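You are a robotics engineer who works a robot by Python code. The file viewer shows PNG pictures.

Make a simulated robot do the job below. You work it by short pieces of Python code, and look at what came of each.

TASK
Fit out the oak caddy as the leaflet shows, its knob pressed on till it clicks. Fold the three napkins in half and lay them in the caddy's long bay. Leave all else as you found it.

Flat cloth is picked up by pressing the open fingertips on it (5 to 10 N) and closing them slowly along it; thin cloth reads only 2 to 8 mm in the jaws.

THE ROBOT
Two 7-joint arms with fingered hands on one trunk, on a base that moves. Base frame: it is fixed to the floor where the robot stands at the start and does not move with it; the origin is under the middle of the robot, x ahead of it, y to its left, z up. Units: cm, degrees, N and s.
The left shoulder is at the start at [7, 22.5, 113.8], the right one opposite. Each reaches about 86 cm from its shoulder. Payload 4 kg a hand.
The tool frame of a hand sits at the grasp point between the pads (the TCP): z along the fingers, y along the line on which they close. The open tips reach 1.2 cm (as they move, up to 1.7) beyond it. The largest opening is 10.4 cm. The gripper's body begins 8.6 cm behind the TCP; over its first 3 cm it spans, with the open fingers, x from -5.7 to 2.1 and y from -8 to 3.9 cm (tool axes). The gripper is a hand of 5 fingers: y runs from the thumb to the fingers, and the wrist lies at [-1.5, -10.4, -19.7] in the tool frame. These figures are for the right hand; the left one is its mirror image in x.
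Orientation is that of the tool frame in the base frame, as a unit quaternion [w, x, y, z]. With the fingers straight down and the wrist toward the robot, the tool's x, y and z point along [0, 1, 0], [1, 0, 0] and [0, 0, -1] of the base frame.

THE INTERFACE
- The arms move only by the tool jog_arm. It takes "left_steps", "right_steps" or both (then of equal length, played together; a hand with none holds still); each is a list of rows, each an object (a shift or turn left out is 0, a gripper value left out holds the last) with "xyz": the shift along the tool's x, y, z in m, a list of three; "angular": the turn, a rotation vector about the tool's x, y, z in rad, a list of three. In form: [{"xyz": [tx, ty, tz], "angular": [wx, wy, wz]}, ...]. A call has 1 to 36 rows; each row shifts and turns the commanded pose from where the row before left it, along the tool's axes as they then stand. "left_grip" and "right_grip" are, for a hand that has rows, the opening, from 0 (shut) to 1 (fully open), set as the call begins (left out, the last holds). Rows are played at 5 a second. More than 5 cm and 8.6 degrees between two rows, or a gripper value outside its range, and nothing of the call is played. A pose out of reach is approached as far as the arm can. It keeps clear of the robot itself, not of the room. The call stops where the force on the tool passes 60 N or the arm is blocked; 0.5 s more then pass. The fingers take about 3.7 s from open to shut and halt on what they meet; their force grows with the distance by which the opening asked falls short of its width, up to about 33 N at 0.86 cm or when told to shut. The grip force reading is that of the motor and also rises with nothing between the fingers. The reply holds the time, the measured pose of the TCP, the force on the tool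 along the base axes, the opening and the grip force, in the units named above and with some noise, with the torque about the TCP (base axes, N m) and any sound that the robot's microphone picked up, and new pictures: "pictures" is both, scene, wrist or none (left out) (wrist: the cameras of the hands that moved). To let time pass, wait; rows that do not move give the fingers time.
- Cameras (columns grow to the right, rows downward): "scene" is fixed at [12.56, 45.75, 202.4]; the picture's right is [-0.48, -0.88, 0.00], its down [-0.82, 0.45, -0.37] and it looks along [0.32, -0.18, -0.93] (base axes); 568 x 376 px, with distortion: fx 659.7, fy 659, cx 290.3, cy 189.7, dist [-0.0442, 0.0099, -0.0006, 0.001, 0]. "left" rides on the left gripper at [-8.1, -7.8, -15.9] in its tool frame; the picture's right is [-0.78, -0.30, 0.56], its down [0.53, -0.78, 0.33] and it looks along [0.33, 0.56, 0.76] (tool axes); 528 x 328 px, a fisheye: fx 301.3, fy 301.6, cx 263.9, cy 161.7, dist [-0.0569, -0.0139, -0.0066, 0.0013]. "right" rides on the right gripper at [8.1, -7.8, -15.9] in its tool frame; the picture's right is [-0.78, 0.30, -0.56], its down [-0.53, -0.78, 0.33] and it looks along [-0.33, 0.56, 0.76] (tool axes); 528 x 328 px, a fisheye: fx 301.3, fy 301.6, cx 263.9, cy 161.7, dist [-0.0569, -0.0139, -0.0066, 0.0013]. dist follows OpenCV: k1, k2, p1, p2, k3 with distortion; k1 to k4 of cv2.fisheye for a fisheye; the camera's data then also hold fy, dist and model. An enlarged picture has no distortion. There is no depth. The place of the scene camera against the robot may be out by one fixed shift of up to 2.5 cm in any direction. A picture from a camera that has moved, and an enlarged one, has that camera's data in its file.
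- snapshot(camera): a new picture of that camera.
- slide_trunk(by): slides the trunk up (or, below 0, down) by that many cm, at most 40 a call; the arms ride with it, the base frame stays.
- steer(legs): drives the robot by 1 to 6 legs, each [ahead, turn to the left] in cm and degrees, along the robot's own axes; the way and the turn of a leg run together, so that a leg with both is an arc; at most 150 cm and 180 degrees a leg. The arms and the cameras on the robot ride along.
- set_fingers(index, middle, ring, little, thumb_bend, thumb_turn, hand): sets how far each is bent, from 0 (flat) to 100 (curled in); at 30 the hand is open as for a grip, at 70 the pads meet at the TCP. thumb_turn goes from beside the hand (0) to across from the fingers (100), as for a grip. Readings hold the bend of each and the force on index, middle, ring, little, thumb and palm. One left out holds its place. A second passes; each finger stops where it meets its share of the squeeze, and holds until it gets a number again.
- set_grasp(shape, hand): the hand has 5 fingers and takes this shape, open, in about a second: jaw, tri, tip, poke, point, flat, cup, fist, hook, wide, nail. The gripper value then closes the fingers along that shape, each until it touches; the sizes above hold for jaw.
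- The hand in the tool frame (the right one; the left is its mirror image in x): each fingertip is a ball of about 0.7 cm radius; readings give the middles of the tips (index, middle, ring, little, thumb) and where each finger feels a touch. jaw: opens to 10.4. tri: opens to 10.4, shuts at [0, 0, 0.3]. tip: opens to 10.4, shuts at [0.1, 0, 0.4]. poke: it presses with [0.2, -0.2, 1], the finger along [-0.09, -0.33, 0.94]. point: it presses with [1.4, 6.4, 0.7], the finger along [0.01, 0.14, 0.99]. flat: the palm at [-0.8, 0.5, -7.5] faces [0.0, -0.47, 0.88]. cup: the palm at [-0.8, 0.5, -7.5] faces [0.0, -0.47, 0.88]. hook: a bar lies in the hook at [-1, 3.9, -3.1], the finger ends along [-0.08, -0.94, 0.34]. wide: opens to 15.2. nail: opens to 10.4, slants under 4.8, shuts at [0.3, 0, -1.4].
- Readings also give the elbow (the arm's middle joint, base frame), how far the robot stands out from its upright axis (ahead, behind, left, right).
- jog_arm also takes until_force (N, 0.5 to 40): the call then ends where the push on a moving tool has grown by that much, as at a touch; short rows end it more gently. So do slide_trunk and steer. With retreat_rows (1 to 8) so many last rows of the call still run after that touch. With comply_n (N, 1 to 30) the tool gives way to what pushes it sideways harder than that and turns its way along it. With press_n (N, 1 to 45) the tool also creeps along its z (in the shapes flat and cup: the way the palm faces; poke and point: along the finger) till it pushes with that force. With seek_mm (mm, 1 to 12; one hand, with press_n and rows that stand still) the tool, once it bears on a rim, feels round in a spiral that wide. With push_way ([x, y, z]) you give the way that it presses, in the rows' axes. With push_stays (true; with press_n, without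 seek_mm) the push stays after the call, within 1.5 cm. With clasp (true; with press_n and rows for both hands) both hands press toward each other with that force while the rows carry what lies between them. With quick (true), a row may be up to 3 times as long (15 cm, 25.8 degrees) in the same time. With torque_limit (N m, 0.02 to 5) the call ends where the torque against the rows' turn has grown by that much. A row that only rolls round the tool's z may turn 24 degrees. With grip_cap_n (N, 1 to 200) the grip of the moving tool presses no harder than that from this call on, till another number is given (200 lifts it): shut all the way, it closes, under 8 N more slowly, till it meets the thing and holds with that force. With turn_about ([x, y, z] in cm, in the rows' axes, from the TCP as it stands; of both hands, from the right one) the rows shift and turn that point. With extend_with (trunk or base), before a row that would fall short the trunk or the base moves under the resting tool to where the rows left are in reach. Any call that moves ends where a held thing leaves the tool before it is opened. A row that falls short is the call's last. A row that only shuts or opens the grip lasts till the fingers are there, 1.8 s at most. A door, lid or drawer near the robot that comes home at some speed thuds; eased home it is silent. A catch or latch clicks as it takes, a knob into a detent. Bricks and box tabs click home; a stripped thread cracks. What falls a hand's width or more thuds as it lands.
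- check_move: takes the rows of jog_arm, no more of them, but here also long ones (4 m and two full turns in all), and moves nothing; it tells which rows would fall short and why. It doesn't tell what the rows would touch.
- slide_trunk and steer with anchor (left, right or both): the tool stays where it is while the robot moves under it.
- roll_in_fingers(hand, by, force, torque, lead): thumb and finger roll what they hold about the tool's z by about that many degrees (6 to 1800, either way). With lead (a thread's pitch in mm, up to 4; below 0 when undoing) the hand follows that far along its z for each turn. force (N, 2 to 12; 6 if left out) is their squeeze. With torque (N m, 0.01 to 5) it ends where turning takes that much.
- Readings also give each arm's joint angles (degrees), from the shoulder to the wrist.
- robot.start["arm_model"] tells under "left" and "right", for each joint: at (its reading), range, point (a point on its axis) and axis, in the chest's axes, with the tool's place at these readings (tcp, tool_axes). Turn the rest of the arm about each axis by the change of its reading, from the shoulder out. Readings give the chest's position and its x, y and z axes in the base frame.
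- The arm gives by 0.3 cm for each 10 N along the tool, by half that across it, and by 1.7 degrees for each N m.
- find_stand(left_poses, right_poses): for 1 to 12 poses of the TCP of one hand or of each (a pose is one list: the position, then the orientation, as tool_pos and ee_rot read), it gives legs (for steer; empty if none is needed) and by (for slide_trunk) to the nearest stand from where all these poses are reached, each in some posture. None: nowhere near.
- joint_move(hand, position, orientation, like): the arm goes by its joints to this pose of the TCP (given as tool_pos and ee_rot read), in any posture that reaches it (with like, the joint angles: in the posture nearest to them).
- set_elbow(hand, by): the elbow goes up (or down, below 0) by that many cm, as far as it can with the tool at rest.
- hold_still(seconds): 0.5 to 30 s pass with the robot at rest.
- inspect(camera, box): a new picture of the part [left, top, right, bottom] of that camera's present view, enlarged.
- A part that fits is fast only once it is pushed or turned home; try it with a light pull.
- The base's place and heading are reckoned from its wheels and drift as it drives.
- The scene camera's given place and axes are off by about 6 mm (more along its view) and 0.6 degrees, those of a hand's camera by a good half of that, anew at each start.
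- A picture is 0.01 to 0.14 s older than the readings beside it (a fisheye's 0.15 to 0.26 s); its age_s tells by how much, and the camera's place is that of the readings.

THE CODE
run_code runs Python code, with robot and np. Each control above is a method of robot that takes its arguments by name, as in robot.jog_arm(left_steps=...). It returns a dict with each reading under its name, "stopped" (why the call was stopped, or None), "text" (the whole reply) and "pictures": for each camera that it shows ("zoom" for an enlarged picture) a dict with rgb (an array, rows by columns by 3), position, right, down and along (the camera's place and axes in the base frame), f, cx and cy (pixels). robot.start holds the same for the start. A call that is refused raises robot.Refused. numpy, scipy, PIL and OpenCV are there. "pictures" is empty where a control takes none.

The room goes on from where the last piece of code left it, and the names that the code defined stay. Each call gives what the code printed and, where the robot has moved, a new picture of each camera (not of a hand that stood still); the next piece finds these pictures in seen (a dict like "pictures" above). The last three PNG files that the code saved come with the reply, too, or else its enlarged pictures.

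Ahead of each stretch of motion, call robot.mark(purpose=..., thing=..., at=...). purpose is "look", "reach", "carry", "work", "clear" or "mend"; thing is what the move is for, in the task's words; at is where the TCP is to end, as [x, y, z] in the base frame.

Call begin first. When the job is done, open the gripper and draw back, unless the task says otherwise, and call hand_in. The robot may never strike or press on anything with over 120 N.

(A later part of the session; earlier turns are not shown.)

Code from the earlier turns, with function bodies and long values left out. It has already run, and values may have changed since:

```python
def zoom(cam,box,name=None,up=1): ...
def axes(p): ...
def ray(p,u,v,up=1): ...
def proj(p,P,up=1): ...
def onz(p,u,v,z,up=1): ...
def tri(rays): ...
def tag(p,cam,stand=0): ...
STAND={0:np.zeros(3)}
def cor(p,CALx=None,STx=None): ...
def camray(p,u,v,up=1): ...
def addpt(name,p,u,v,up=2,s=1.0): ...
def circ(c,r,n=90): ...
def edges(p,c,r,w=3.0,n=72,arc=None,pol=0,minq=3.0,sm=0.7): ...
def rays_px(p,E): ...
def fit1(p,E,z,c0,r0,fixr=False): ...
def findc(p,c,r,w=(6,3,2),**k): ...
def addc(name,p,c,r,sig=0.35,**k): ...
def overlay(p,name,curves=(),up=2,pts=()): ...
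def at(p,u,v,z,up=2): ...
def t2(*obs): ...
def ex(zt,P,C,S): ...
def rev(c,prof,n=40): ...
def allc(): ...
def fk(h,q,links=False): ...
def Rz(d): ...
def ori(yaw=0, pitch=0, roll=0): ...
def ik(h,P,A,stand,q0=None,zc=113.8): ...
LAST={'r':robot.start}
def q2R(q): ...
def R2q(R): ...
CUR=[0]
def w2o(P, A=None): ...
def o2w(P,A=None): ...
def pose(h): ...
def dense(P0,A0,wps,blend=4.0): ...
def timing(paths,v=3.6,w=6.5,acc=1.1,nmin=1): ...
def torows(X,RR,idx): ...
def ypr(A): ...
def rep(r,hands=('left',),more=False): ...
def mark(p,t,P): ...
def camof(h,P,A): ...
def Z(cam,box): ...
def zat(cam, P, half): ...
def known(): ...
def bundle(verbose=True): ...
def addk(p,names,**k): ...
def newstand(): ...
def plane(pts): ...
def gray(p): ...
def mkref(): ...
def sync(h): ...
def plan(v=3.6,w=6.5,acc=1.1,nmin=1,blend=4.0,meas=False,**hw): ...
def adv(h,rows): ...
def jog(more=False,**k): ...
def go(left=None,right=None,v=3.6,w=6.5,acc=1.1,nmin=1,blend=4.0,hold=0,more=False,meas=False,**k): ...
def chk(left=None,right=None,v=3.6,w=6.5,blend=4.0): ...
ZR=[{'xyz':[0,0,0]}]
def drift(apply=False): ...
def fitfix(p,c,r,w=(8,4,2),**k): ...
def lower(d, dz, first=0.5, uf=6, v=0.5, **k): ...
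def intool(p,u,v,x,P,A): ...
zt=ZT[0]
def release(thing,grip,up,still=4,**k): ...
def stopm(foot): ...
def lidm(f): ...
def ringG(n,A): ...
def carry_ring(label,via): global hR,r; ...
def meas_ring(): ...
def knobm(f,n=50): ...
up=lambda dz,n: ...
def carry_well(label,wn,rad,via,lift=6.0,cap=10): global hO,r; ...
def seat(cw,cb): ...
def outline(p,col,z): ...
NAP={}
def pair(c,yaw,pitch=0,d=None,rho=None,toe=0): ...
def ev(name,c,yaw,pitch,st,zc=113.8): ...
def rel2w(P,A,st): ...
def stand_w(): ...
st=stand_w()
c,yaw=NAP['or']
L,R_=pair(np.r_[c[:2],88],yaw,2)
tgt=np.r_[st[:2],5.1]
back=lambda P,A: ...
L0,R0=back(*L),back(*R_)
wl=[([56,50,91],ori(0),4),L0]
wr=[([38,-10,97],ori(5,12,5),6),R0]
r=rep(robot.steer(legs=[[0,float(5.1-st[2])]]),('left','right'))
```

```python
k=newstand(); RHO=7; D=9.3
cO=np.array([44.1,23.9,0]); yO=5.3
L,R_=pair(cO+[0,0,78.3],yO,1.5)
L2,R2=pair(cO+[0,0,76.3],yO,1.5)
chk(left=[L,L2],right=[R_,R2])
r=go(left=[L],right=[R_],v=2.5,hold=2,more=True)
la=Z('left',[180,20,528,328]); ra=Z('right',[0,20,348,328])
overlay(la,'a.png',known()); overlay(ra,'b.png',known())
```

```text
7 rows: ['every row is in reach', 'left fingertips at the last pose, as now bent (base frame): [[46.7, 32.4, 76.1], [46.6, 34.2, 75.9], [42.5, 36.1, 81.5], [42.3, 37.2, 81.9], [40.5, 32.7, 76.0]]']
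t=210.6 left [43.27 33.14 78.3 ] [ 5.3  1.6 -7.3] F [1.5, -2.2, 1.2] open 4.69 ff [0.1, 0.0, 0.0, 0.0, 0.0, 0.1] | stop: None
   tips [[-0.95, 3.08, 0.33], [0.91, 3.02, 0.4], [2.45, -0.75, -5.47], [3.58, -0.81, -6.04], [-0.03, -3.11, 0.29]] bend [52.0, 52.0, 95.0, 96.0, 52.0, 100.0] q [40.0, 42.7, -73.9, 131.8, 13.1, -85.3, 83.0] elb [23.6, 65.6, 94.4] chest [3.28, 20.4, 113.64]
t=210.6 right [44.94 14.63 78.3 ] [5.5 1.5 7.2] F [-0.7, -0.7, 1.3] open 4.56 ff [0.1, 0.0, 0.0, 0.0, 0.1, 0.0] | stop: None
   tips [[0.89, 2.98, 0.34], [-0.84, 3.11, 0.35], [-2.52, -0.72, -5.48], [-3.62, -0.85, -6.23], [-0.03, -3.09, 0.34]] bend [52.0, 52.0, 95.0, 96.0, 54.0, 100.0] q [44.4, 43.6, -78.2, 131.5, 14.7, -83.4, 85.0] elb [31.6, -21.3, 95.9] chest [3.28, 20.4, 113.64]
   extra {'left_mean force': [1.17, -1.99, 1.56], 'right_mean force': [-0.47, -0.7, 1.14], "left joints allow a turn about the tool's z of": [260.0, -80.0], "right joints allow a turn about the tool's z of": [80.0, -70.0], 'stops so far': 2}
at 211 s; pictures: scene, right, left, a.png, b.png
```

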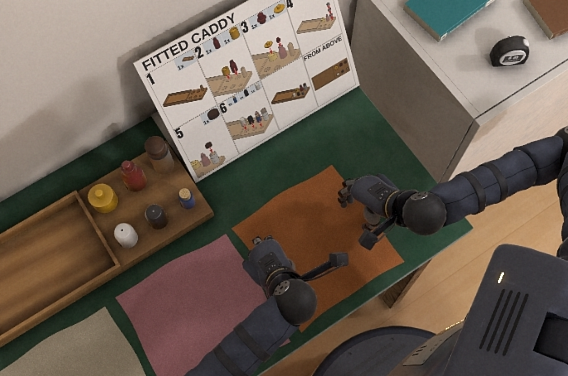

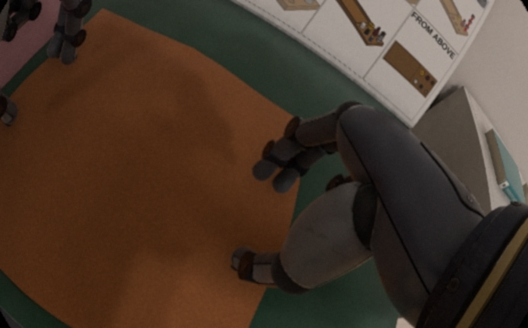

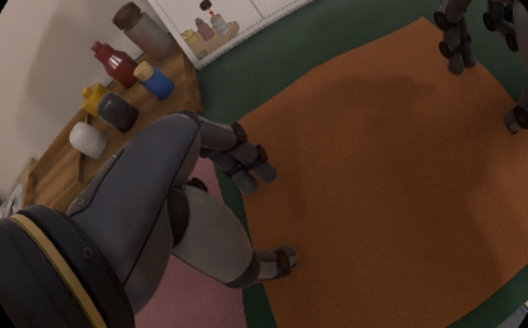

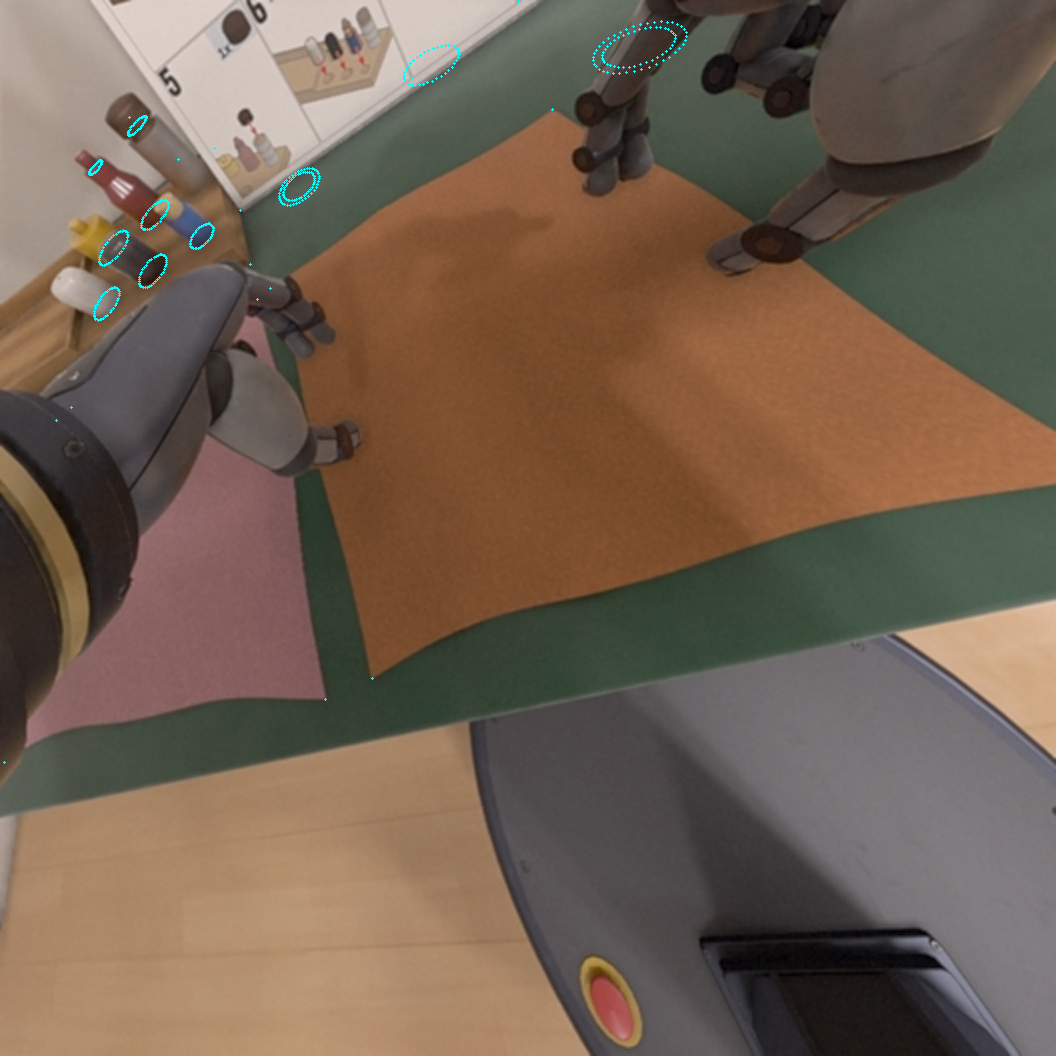

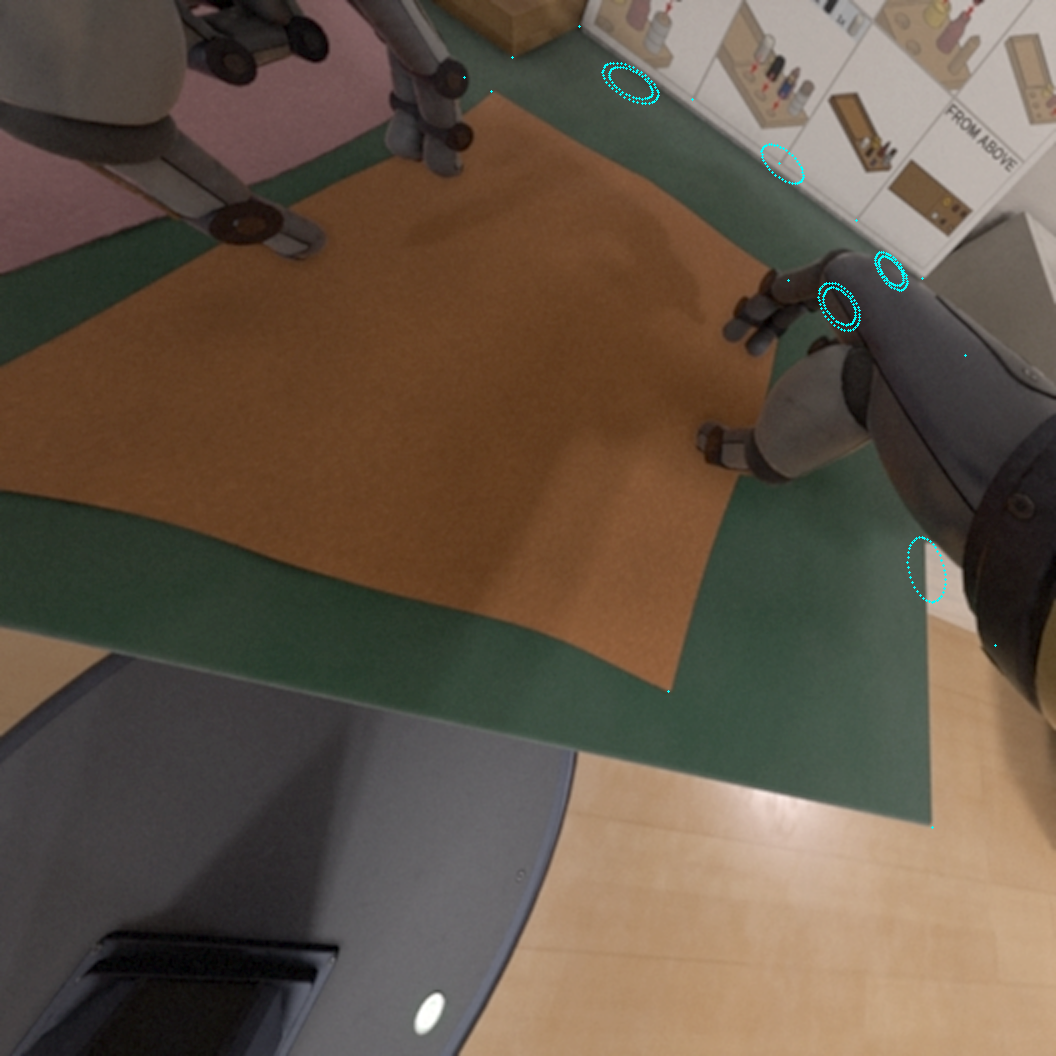

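```python
L,R_=pair(cO+[0,0,76.55],yO,1.5)
r=go(left=[L],right=[R_],v=0.8,acc=0.4)
mark('work','orange napkin: pinch up its midline',L[0])
r=jog(True,left_steps=ZR*5,right_steps=ZR*5,press_n=7)
```

```text
t=212.0 left [43.3  33.15 76.53] [ 5.3  1.6 -7.3] F [-0.3, -0.1, 1.4] open 4.69 ff [0.1, 0.0, 0.0, 0.0, 0.0, 0.0] | stop: None
t=212.0 right [44.98 14.66 76.58] [5.5 1.6 7.3] F [-0.5, 1.4, 0.1] open 4.56 ff [0.1, 0.0, 0.0, 0.1, 0.0, 0.0] | stop: None
   extra {"left joints allow a turn about the tool's z of": [70.0, -40.0], "right joints allow a turn about the tool's z of": [40.0, -70.0], 'stops so far': 2}
t=213.5 left [43.23 33.06 76.22] [ 5.2  1.5 -7.4] F [2.1, -2.6, 8.1] open 4.76 ff [0.0, 0.0, 0.1, 0.0, 0.8, 0.0] | stop: None
   tips [[-0.95, 3.08, 0.33], [0.91, 3.02, 0.4], [2.45, -0.75, -5.47], [3.58, -0.81, -6.04], [-0.03, -3.11, 0.29]] bend [52.0, 52.0, 95.0, 96.0, 51.0, 100.0] q [37.9, 42.5, -74.9, 129.3, 10.5, -82.2, 83.3] elb [22.9, 65.5, 93.7] chest [3.17, 20.38, 113.65]
t=213.5 right [44.96 14.7  76.25] [5.5 1.4 7.3] F [0.6, -2.0, 6.2] open 4.69 ff [0.1, 0.3, 0.0, 0.1, 1.3, 0.0] | stop: None
   tips [[0.89, 2.98, 0.34], [-0.85, 3.12, 0.4], [-2.52, -0.72, -5.48], [-3.62, -0.85, -6.23], [-0.03, -3.09, 0.34]] bend [52.0, 52.0, 95.0, 96.0, 51.0, 100.0] q [42.3, 43.3, -79.1, 128.9, 12.1, -80.6, 85.2] elb [31.0, -21.2, 95.1] chest [3.17, 20.38, 113.65]
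   extra {'left_mean force': [0.97, -1.63, 4.46], 'left_touch': [None, None, None, None, [0.64, -3.29, 1.13]], 'right_mean force': [0.41, -1.34, 4.94], 'right_touch': [None, None, None, None, [-0.61, -3.28, 1.14]], "left joints allow a turn about the tool's z of": [70.0, -40.0], "right joints allow a turn about the tool's z of": [40.0, -70.0], 'stops so far': 2}
at 214 s; pictures: scene, right, left
```

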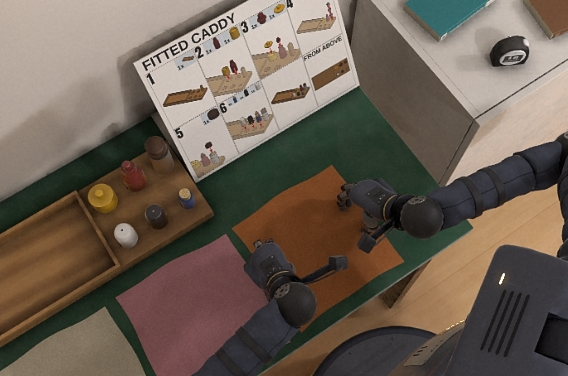

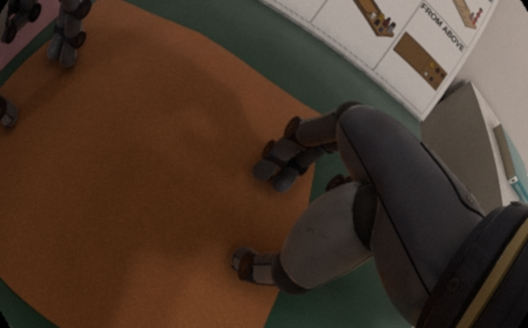

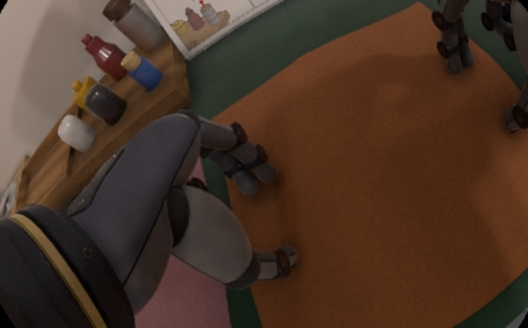

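```python
rw=[{'xyz':[0,0,0],'angular':[np.radians(1.0),0,0]}]*2+ZR*2
r=jog(True,left_steps=rw,right_steps=rw,press_n=7)
```

```text
t=214.8 left [43.39 33.1  76.26] [ 5.2  0.2 -6.8] F [0.6, -0.6, 8.5] open 4.62 ff [0.1, 6.6, 0.1, 0.0, 0.0, 0.0] | stop: None
   tips [[-0.95, 3.08, 0.33], [0.92, 2.92, 0.34], [2.45, -0.75, -5.47], [3.58, -0.81, -6.04], [-0.02, -3.2, 0.32]] bend [52.0, 53.0, 95.0, 96.0, 53.0, 100.0] q [38.6, 41.9, -74.3, 128.5, 12.8, -83.0, 82.2] elb [23.3, 65.3, 93.8] chest [3.16, 20.4, 113.65]
t=214.8 right [45.06 14.75 76.26] [5.3 0.1 6.9] F [-0.8, 0.4, 6.5] open 4.73 ff [0.0, 2.6, 0.1, 0.0, 0.0, 0.1] | stop: None
   tips [[0.89, 2.98, 0.34], [-0.91, 3.06, 0.32], [-2.52, -0.72, -5.48], [-3.62, -0.85, -6.23], [0.05, -3.18, 0.34]] bend [52.0, 53.0, 95.0, 96.0, 51.0, 100.0] q [42.9, 42.8, -78.7, 128.3, 14.3, -81.2, 84.4] elb [31.3, -21.0, 95.2] chest [3.16, 20.4, 113.65]
   extra {'left_mean force': [-0.14, -1.46, 8.03], 'left_touch': [None, [1.27, 2.76, 1.18], None, None, None], 'right_mean force': [-0.65, 0.37, 6.74], 'right_touch': [None, [-1.36, 2.95, 1.11], None, None, None], "left joints allow a turn about the tool's z of": [70.0, -40.0], "right joints allow a turn about the tool's z of": [40.0, -70.0], 'stops so far': 2}
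at 215 s; pictures: scene
```

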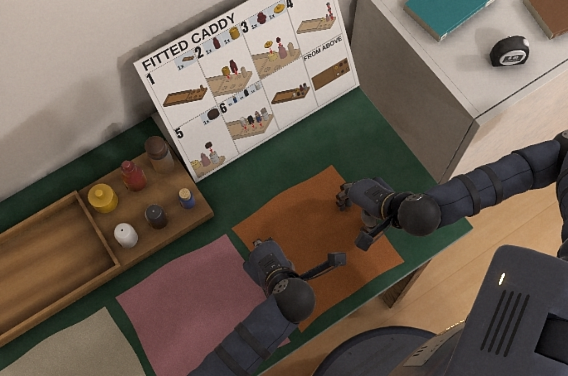

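```python
rw=[{'xyz':[0,0,0],'angular':[np.radians(-0.7),0,0]}]+ZR*11
r=jog(True,left_steps=rw,right_steps=rw,press_n=8,left_grip=0.0,right_grip=0.0)
la=Z('left',[200,0,528,300]); ra=Z('right',[0,0,328,300])
overlay(la,'a.png'); overlay(ra,'b.png'); overlay(Z('scene',[200,150,430,350]),'c.png')
```

```text
t=217.8 left [43.5  33.09 76.47] [ 5.2  0.9 -6.8] F [4.5, -1.8, 2.2] open 0.0 ff [0.1, 0.1, 0.0, 0.0, 0.0, 0.1] | stop: stopped in row 12 (right hand): the held thing left the tool; the commanded pose is now the measured one
   tips [[-0.77, -0.36, 0.22], [0.86, 0.8, 0.56], [2.52, -0.72, -5.75], [3.57, -0.84, -6.38], [0.06, -0.37, 0.39]] bend [72.0, 68.0, 97.0, 98.0, 70.0, 100.0] q [38.5, 42.0, -74.3, 129.0, 11.8, -83.2, 82.3] elb [23.2, 65.3, 93.8] chest [3.25, 20.4, 113.63]
t=217.8 right [44.93 14.73 75.94] [5.3 0.1 6.8] F [0.5, 0.8, 2.4] open 0.34 ff [0.0, 0.1, 0.0, 0.0, 0.0, 0.0] | stop: stopped in row 12 (right hand): the held thing left the tool; the commanded pose is now the measured one
   tips [[0.64, -0.67, 0.13], [-1.01, 1.46, 0.08], [-2.44, -0.79, -6.27], [-3.57, -0.65, -6.82], [-0.32, 0.88, -0.51]] bend [73.0, 67.0, 100.0, 100.0, 77.0, 100.0] q [42.4, 42.9, -78.9, 128.3, 13.5, -81.1, 84.6] elb [31.2, -21.0, 95.0] chest [3.25, 20.4, 113.63]
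   extra {'left_mean force': [2.95, -1.86, 8.46], 'right_mean force': [1.39, 0.31, 5.86], "left joints allow a turn about the tool's z of": [70.0, -40.0], "right joints allow a turn about the tool's z of": [40.0, -70.0], 'stops so far': 2, 'stopped in row 12 (right hand)': 'the held thing left the tool; the commanded pose is now the measured one'}
at 218 s; pictures: scene, right, left, a.png, b.png, c.png
```

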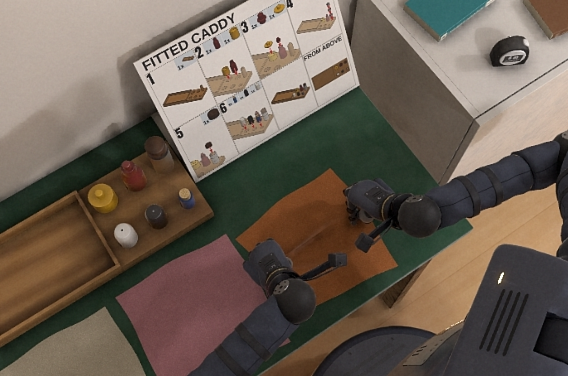

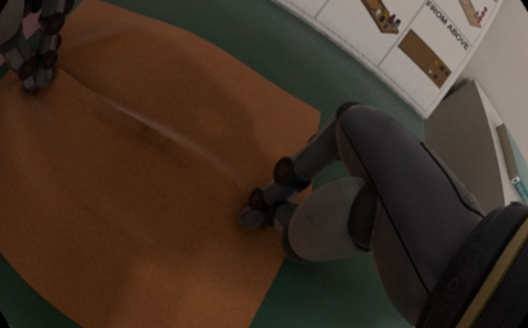

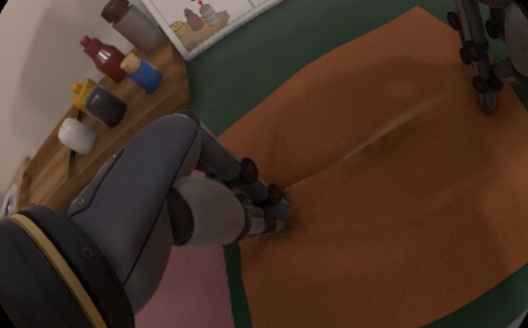

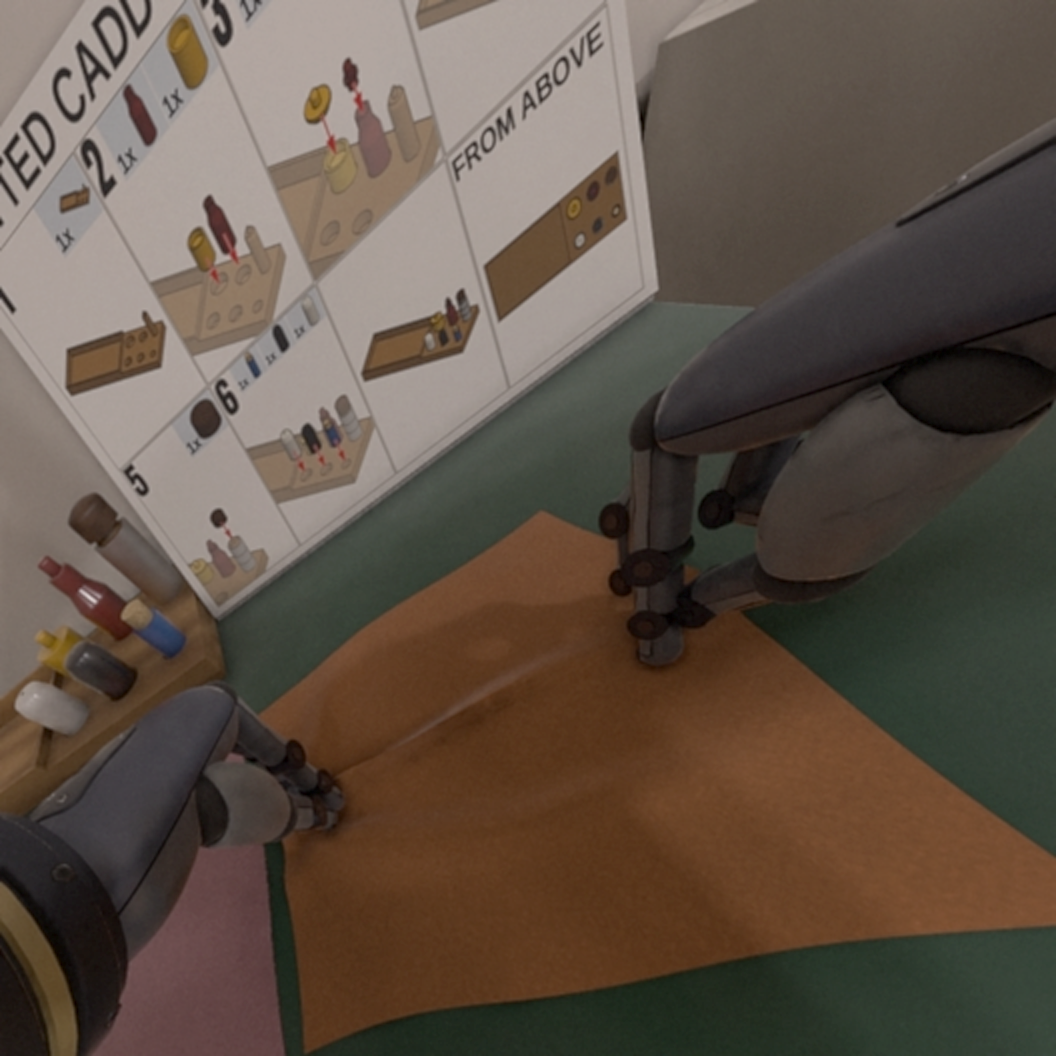

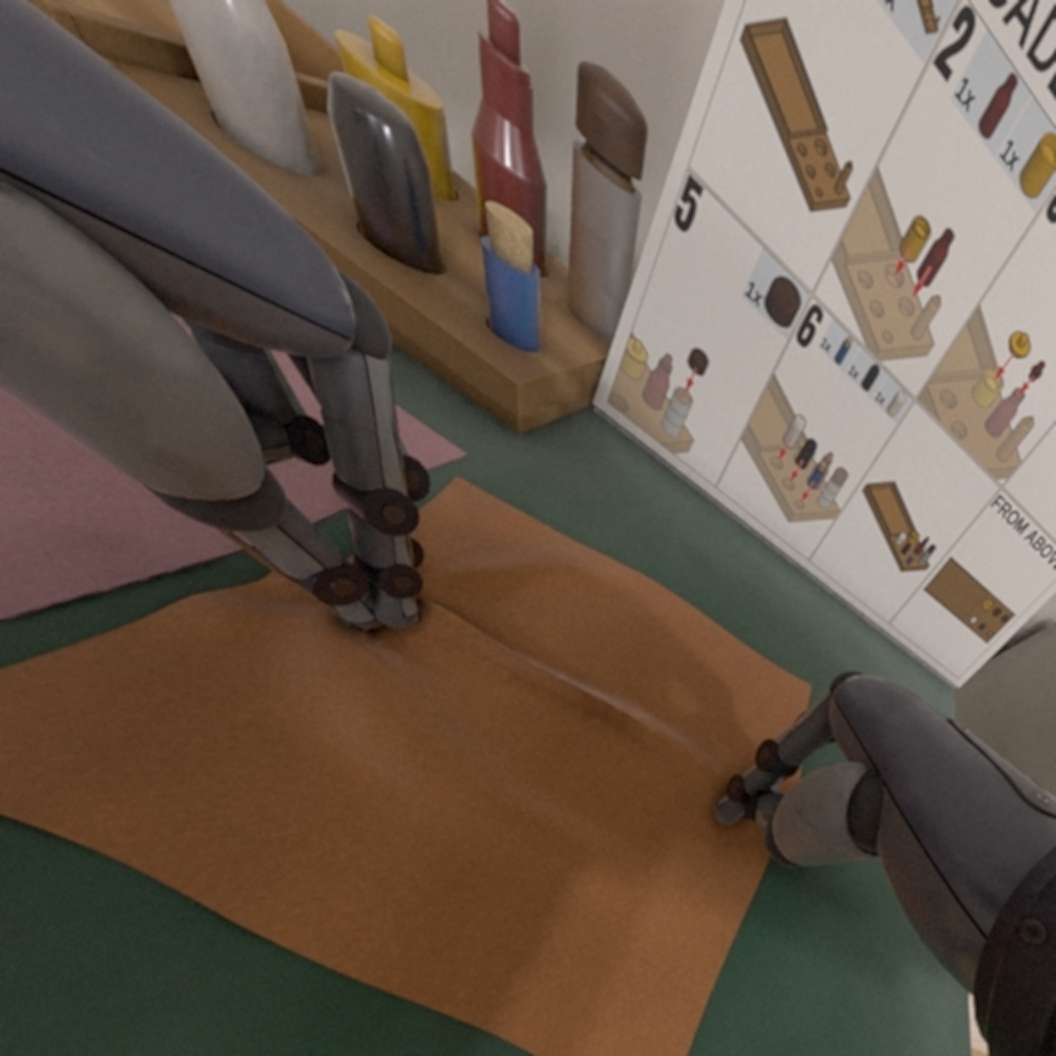

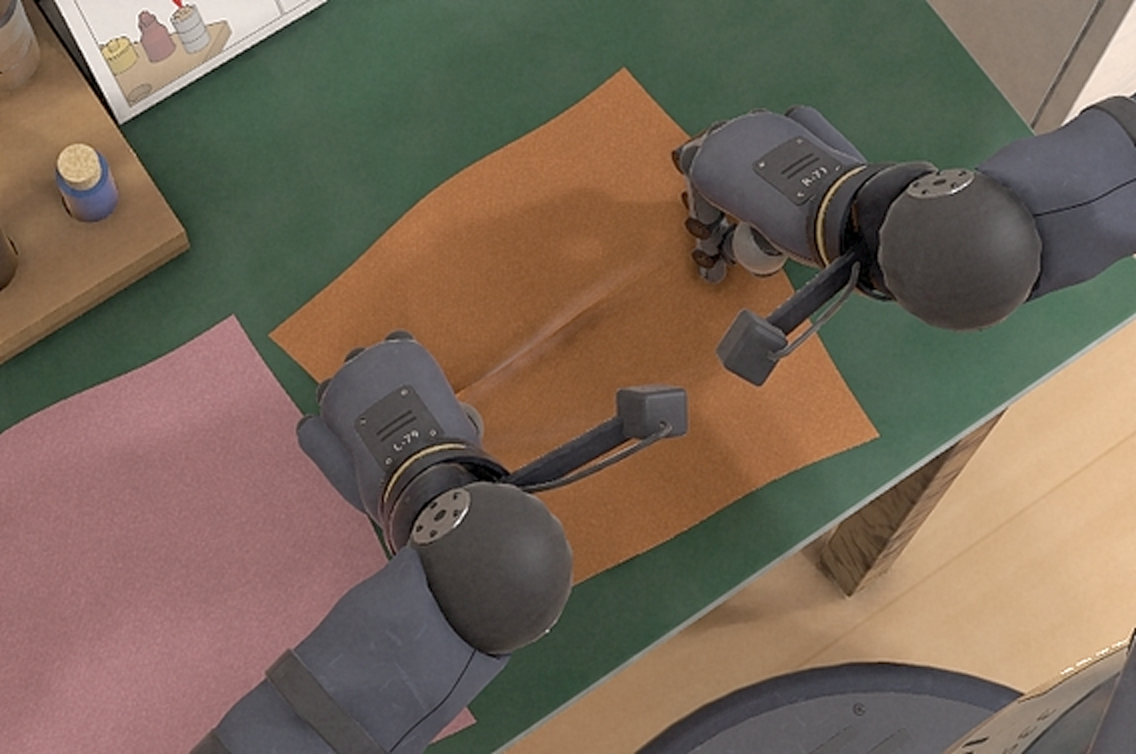

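```python
PL,PR=pose('left')[0],pose('right')[0]
overlay(zat('right',PL,45),'a.png'); overlay(zat('left',PR,45),'b.png'); overlay(zat('left',PL,70),'c.png')
sO=Z('scene',[200,150,430,350])
for n,(u,v) in {'FR':(626,67),'FL':(269,336),'NR':(879,437)}.items(): print(n,at(sO,u,v,zt+0.1))
print('NL',at(la,303,1052,zt+0.1))
print(r['left_grip_force'],r['right_grip_force'])
```

```text
FR [57.14 13.35 75.24]
FL [52.83 38.02 75.24]
NR [32.28 12.39 75.24]
NL [32.82 37.3  75.24]
32.6 32.0
at 218 s; pictures: a.png, b.png, c.png
```

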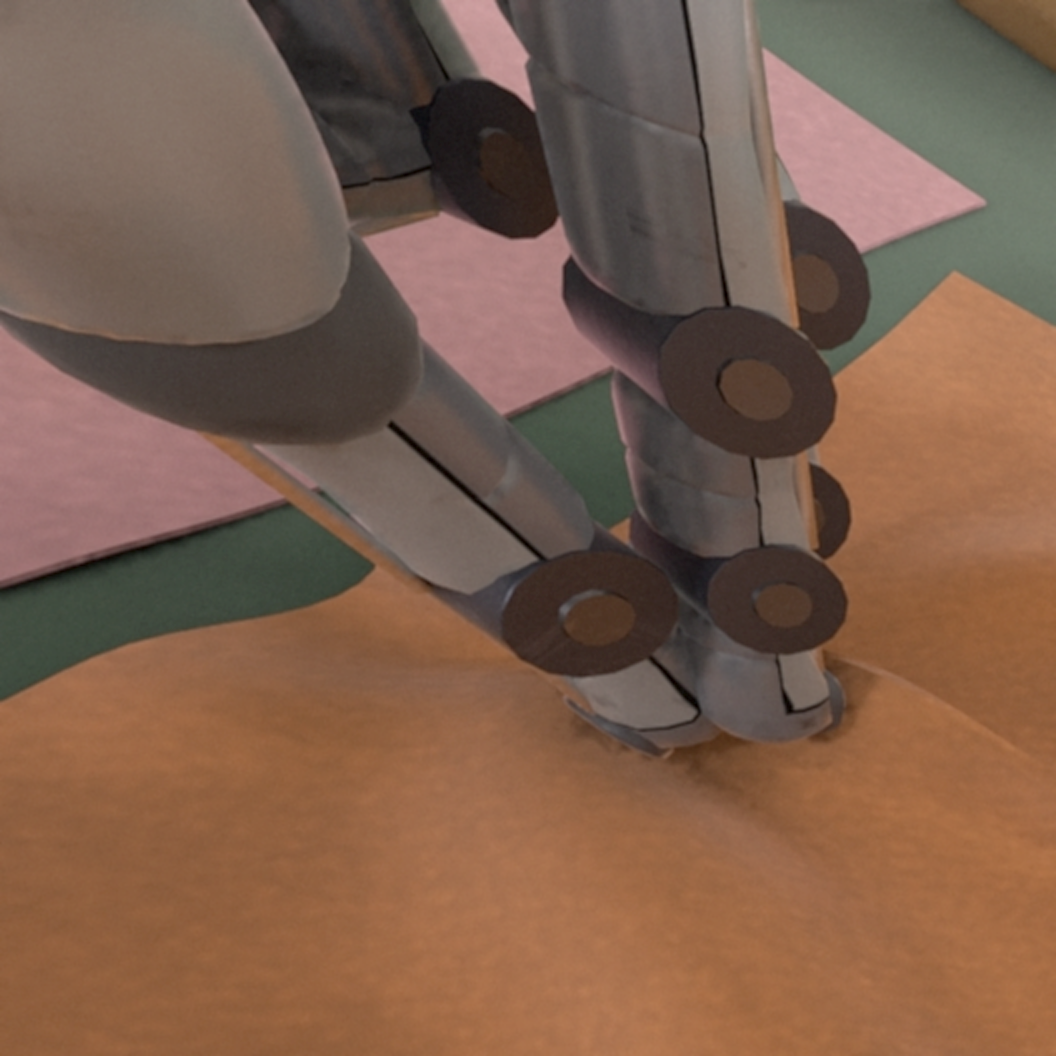

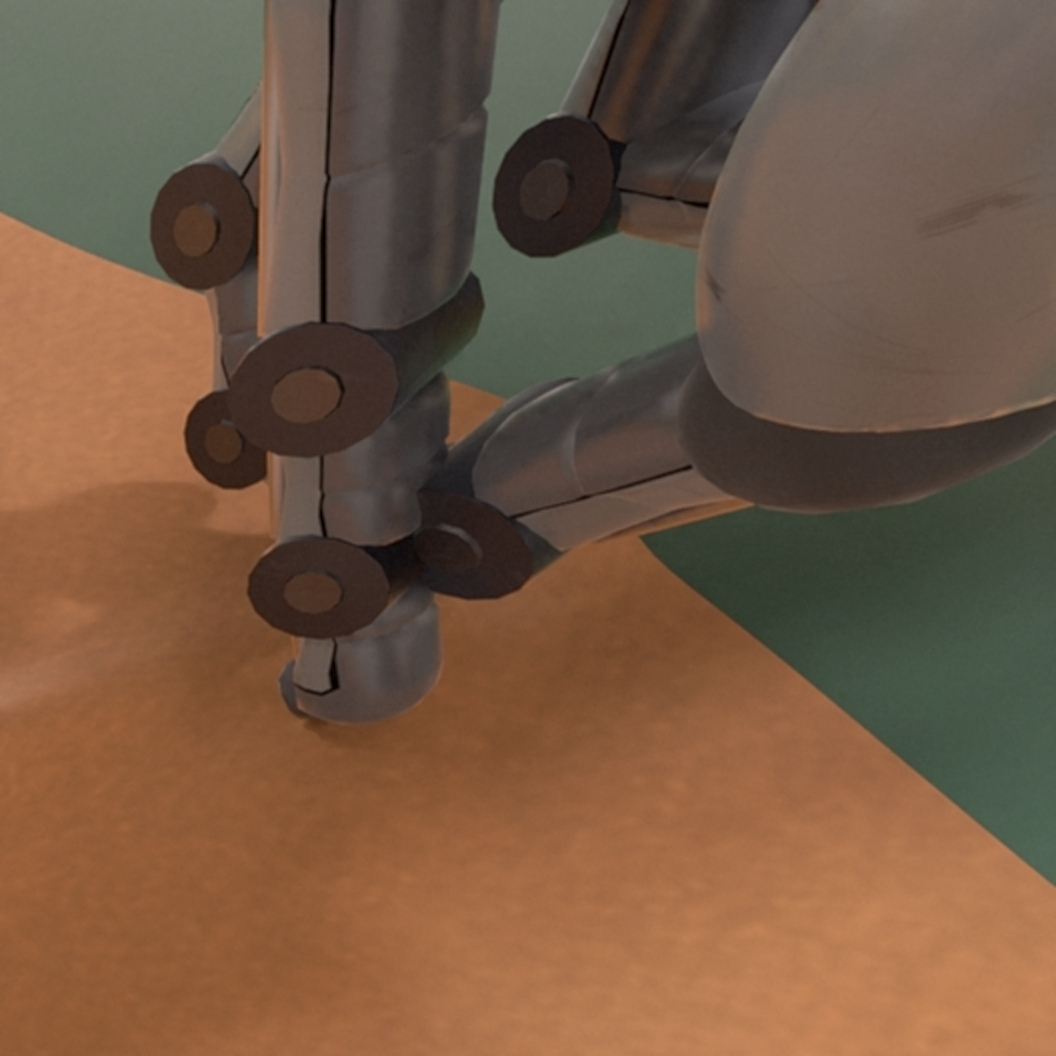

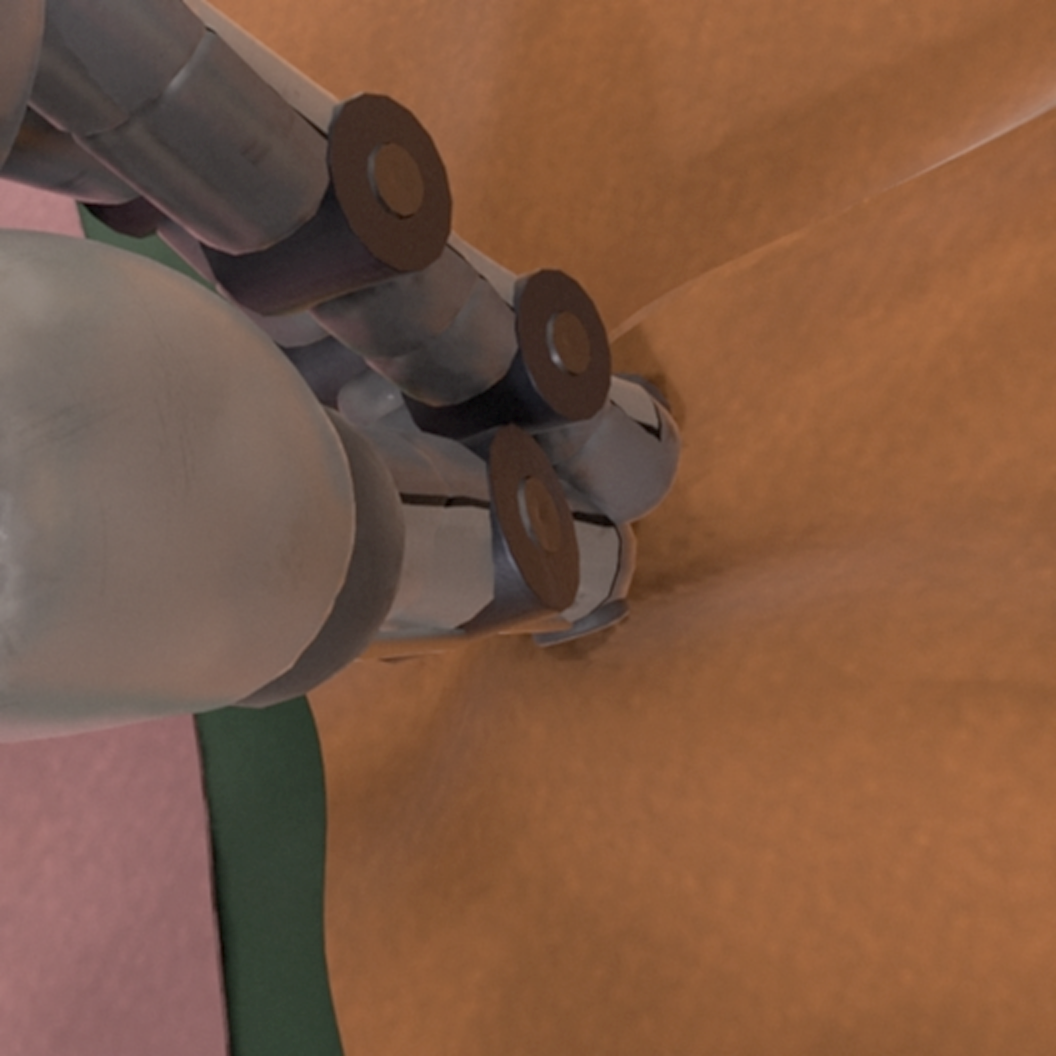

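```python
sync('left'); sync('right')
PL,AL=pose('left'); PR,AR=pose('right')
mark('work','orange napkin: lift by its midline',PL+[0,0,3])
r=go(left=[(PL+[0,0,3],AL)],right=[(PR+[0,0,3.5],AR)],v=1.0,acc=0.5,hold=2,more=True)
PL,PR=pose('left')[0],pose('right')[0]
overlay(zat('right',PL,70),'a.png'); overlay(zat('left',PR,70),'b.png'); overlay(Z('scene',[200,150,430,350]),'c.png')
```

```text
t=219.9 left [43.56 33.13 79.4 ] [ 5.2  0.9 -6.9] F [1.7, 0.4, 1.5] open 0.0 ff [0.0, 0.0, 0.1, 0.0, 0.0, 0.1] | stop: None
   tips [[-0.73, -0.17, 0.32], [0.92, 0.84, 0.61], [2.48, -0.42, -6.62], [3.72, -0.47, -7.04], [0.3, -0.41, 0.34]] bend [71.0, 68.0, 100.0, 100.0, 70.0, 100.0] q [40.7, 41.9, -71.7, 132.2, 15.8, -87.3, 81.2] elb [24.1, 65.29, 94.5] chest [3.28, 20.4, 113.65]
t=219.9 right [44.95 14.74 79.39] [5.3 0.2 6.9] F [-1.2, 1.0, -0.3] open 0.0 ff [0.0, 0.0, 0.0, 0.0, 0.0, 0.0] | stop: None
   tips [[0.73, -0.23, 0.32], [-0.83, 0.79, 0.38], [-2.46, -0.57, -5.99], [-3.63, -0.72, -6.6], [-0.28, -0.24, 0.11]] bend [71.0, 69.0, 98.0, 100.0, 70.0, 100.0] q [45.0, 42.9, -76.0, 132.1, 18.1, -85.7, 83.4] elb [32.0, -21.0, 96.0] chest [3.28, 20.4, 113.65]
   extra {'left_mean force': [1.74, 0.27, 1.46], 'right_mean force': [-1.15, 0.89, -0.24], "left joints allow a turn about the tool's z of": [260.0, -30.0], "right joints allow a turn about the tool's z of": [80.0, -260.0], 'stops so far': 2}
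at 220 s; pictures: scene, right, left, a.png, b.png, c.png
```

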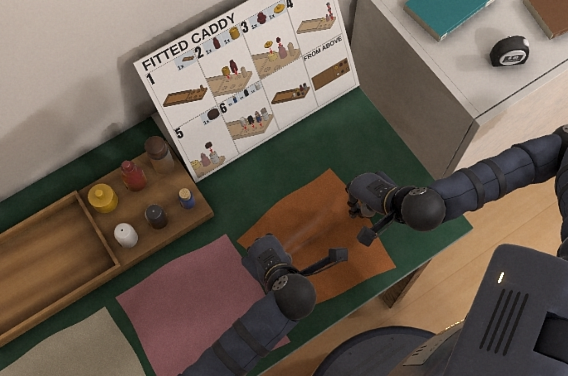

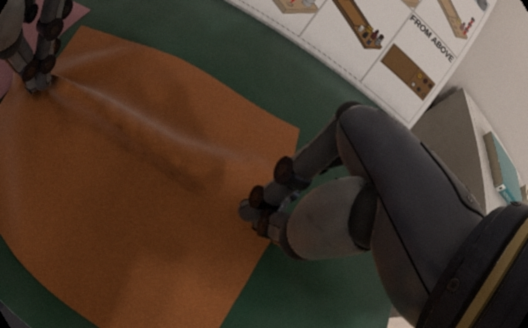

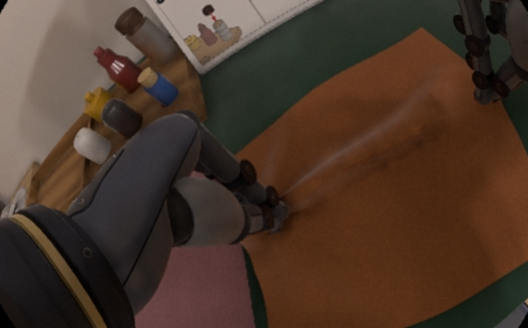

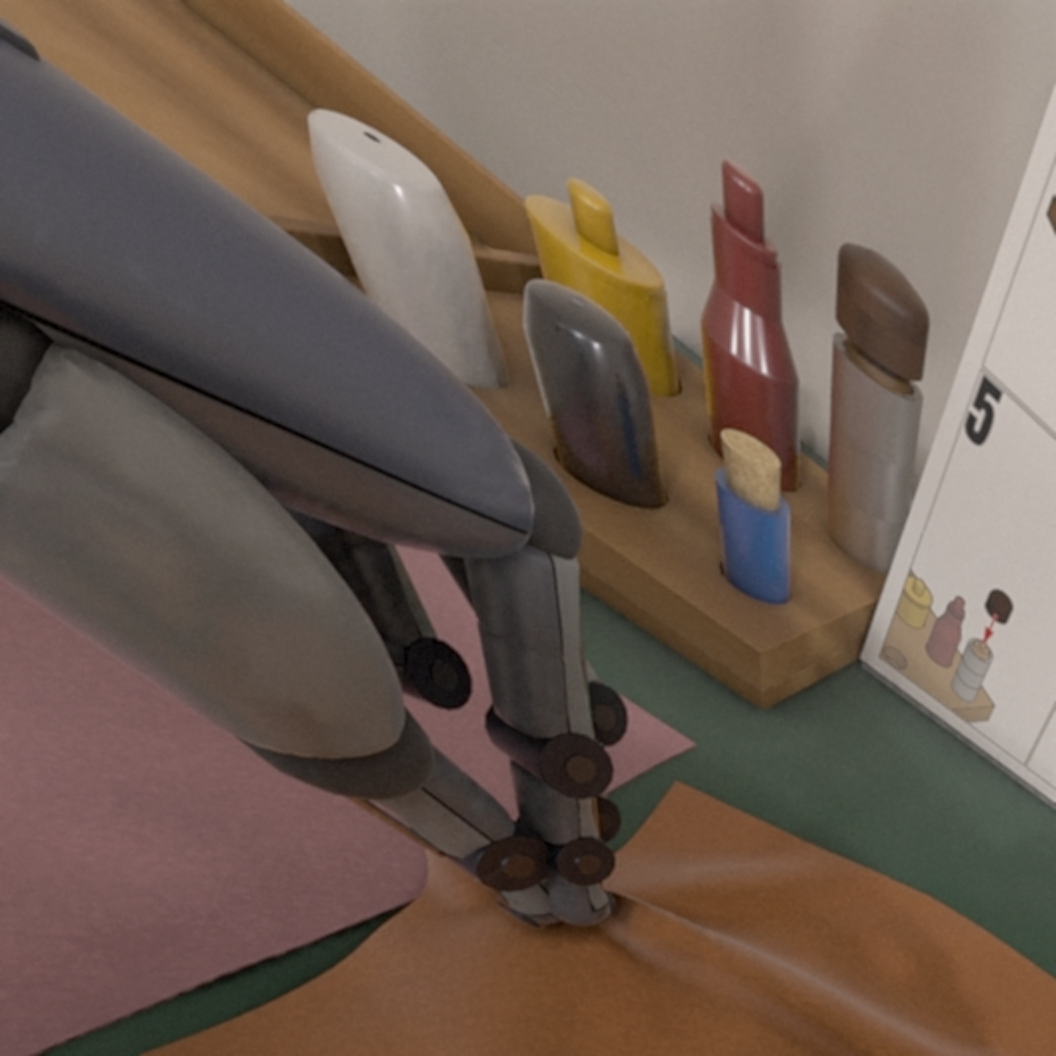

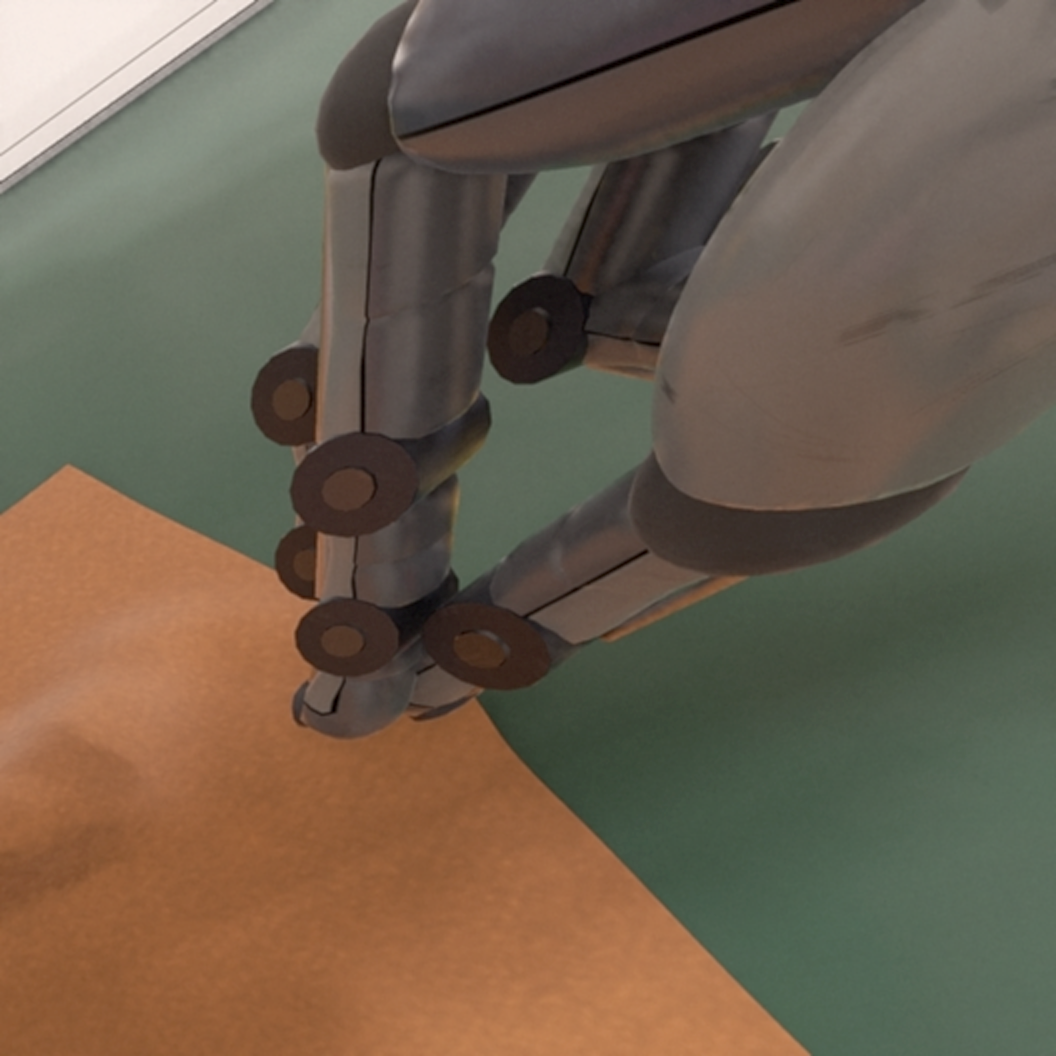

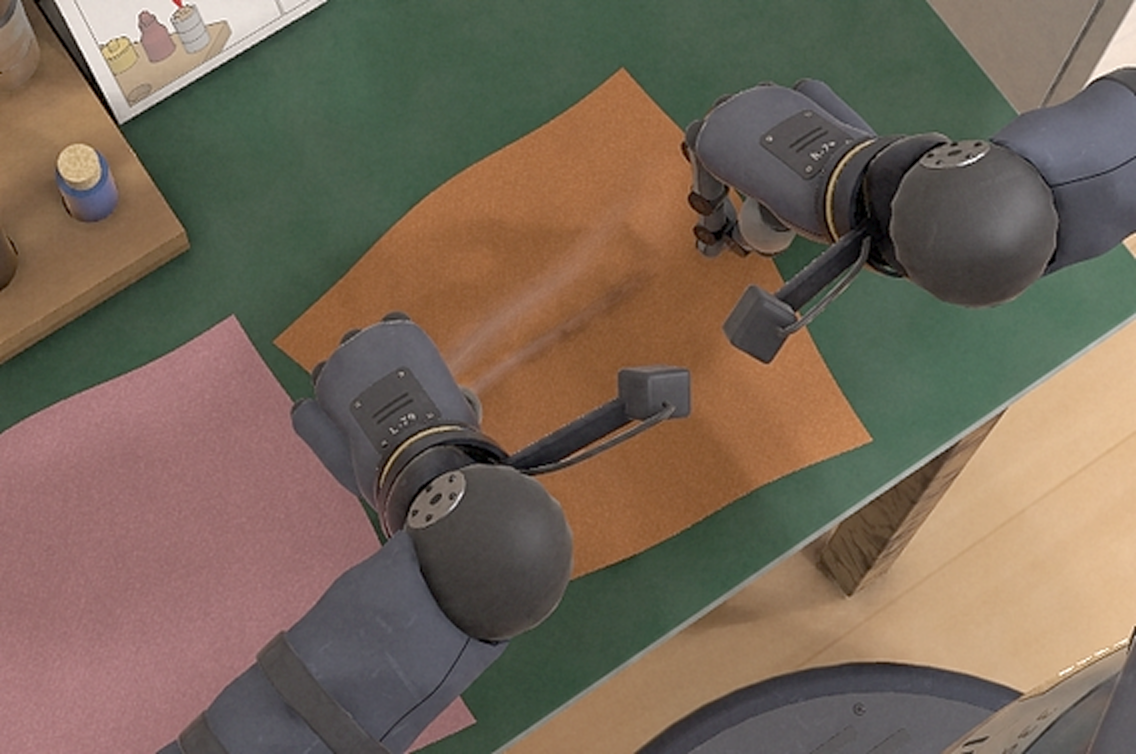

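```python
for c in ('scene','left','right'):
    r=robot.snapshot(camera=c)
    from PIL import Image
    p=r['pictures'][c]
    Image.fromarray(p['rgb']).resize((p['rgb'].shape[1]*2,p['rgb'].shape[0]*2),Image.LANCZOS).save(c+'.png')
    seen[c]=p
print(r['text'])
```

```text
taken
at 220 s; pictures: scene.png, left.png, right.png
```

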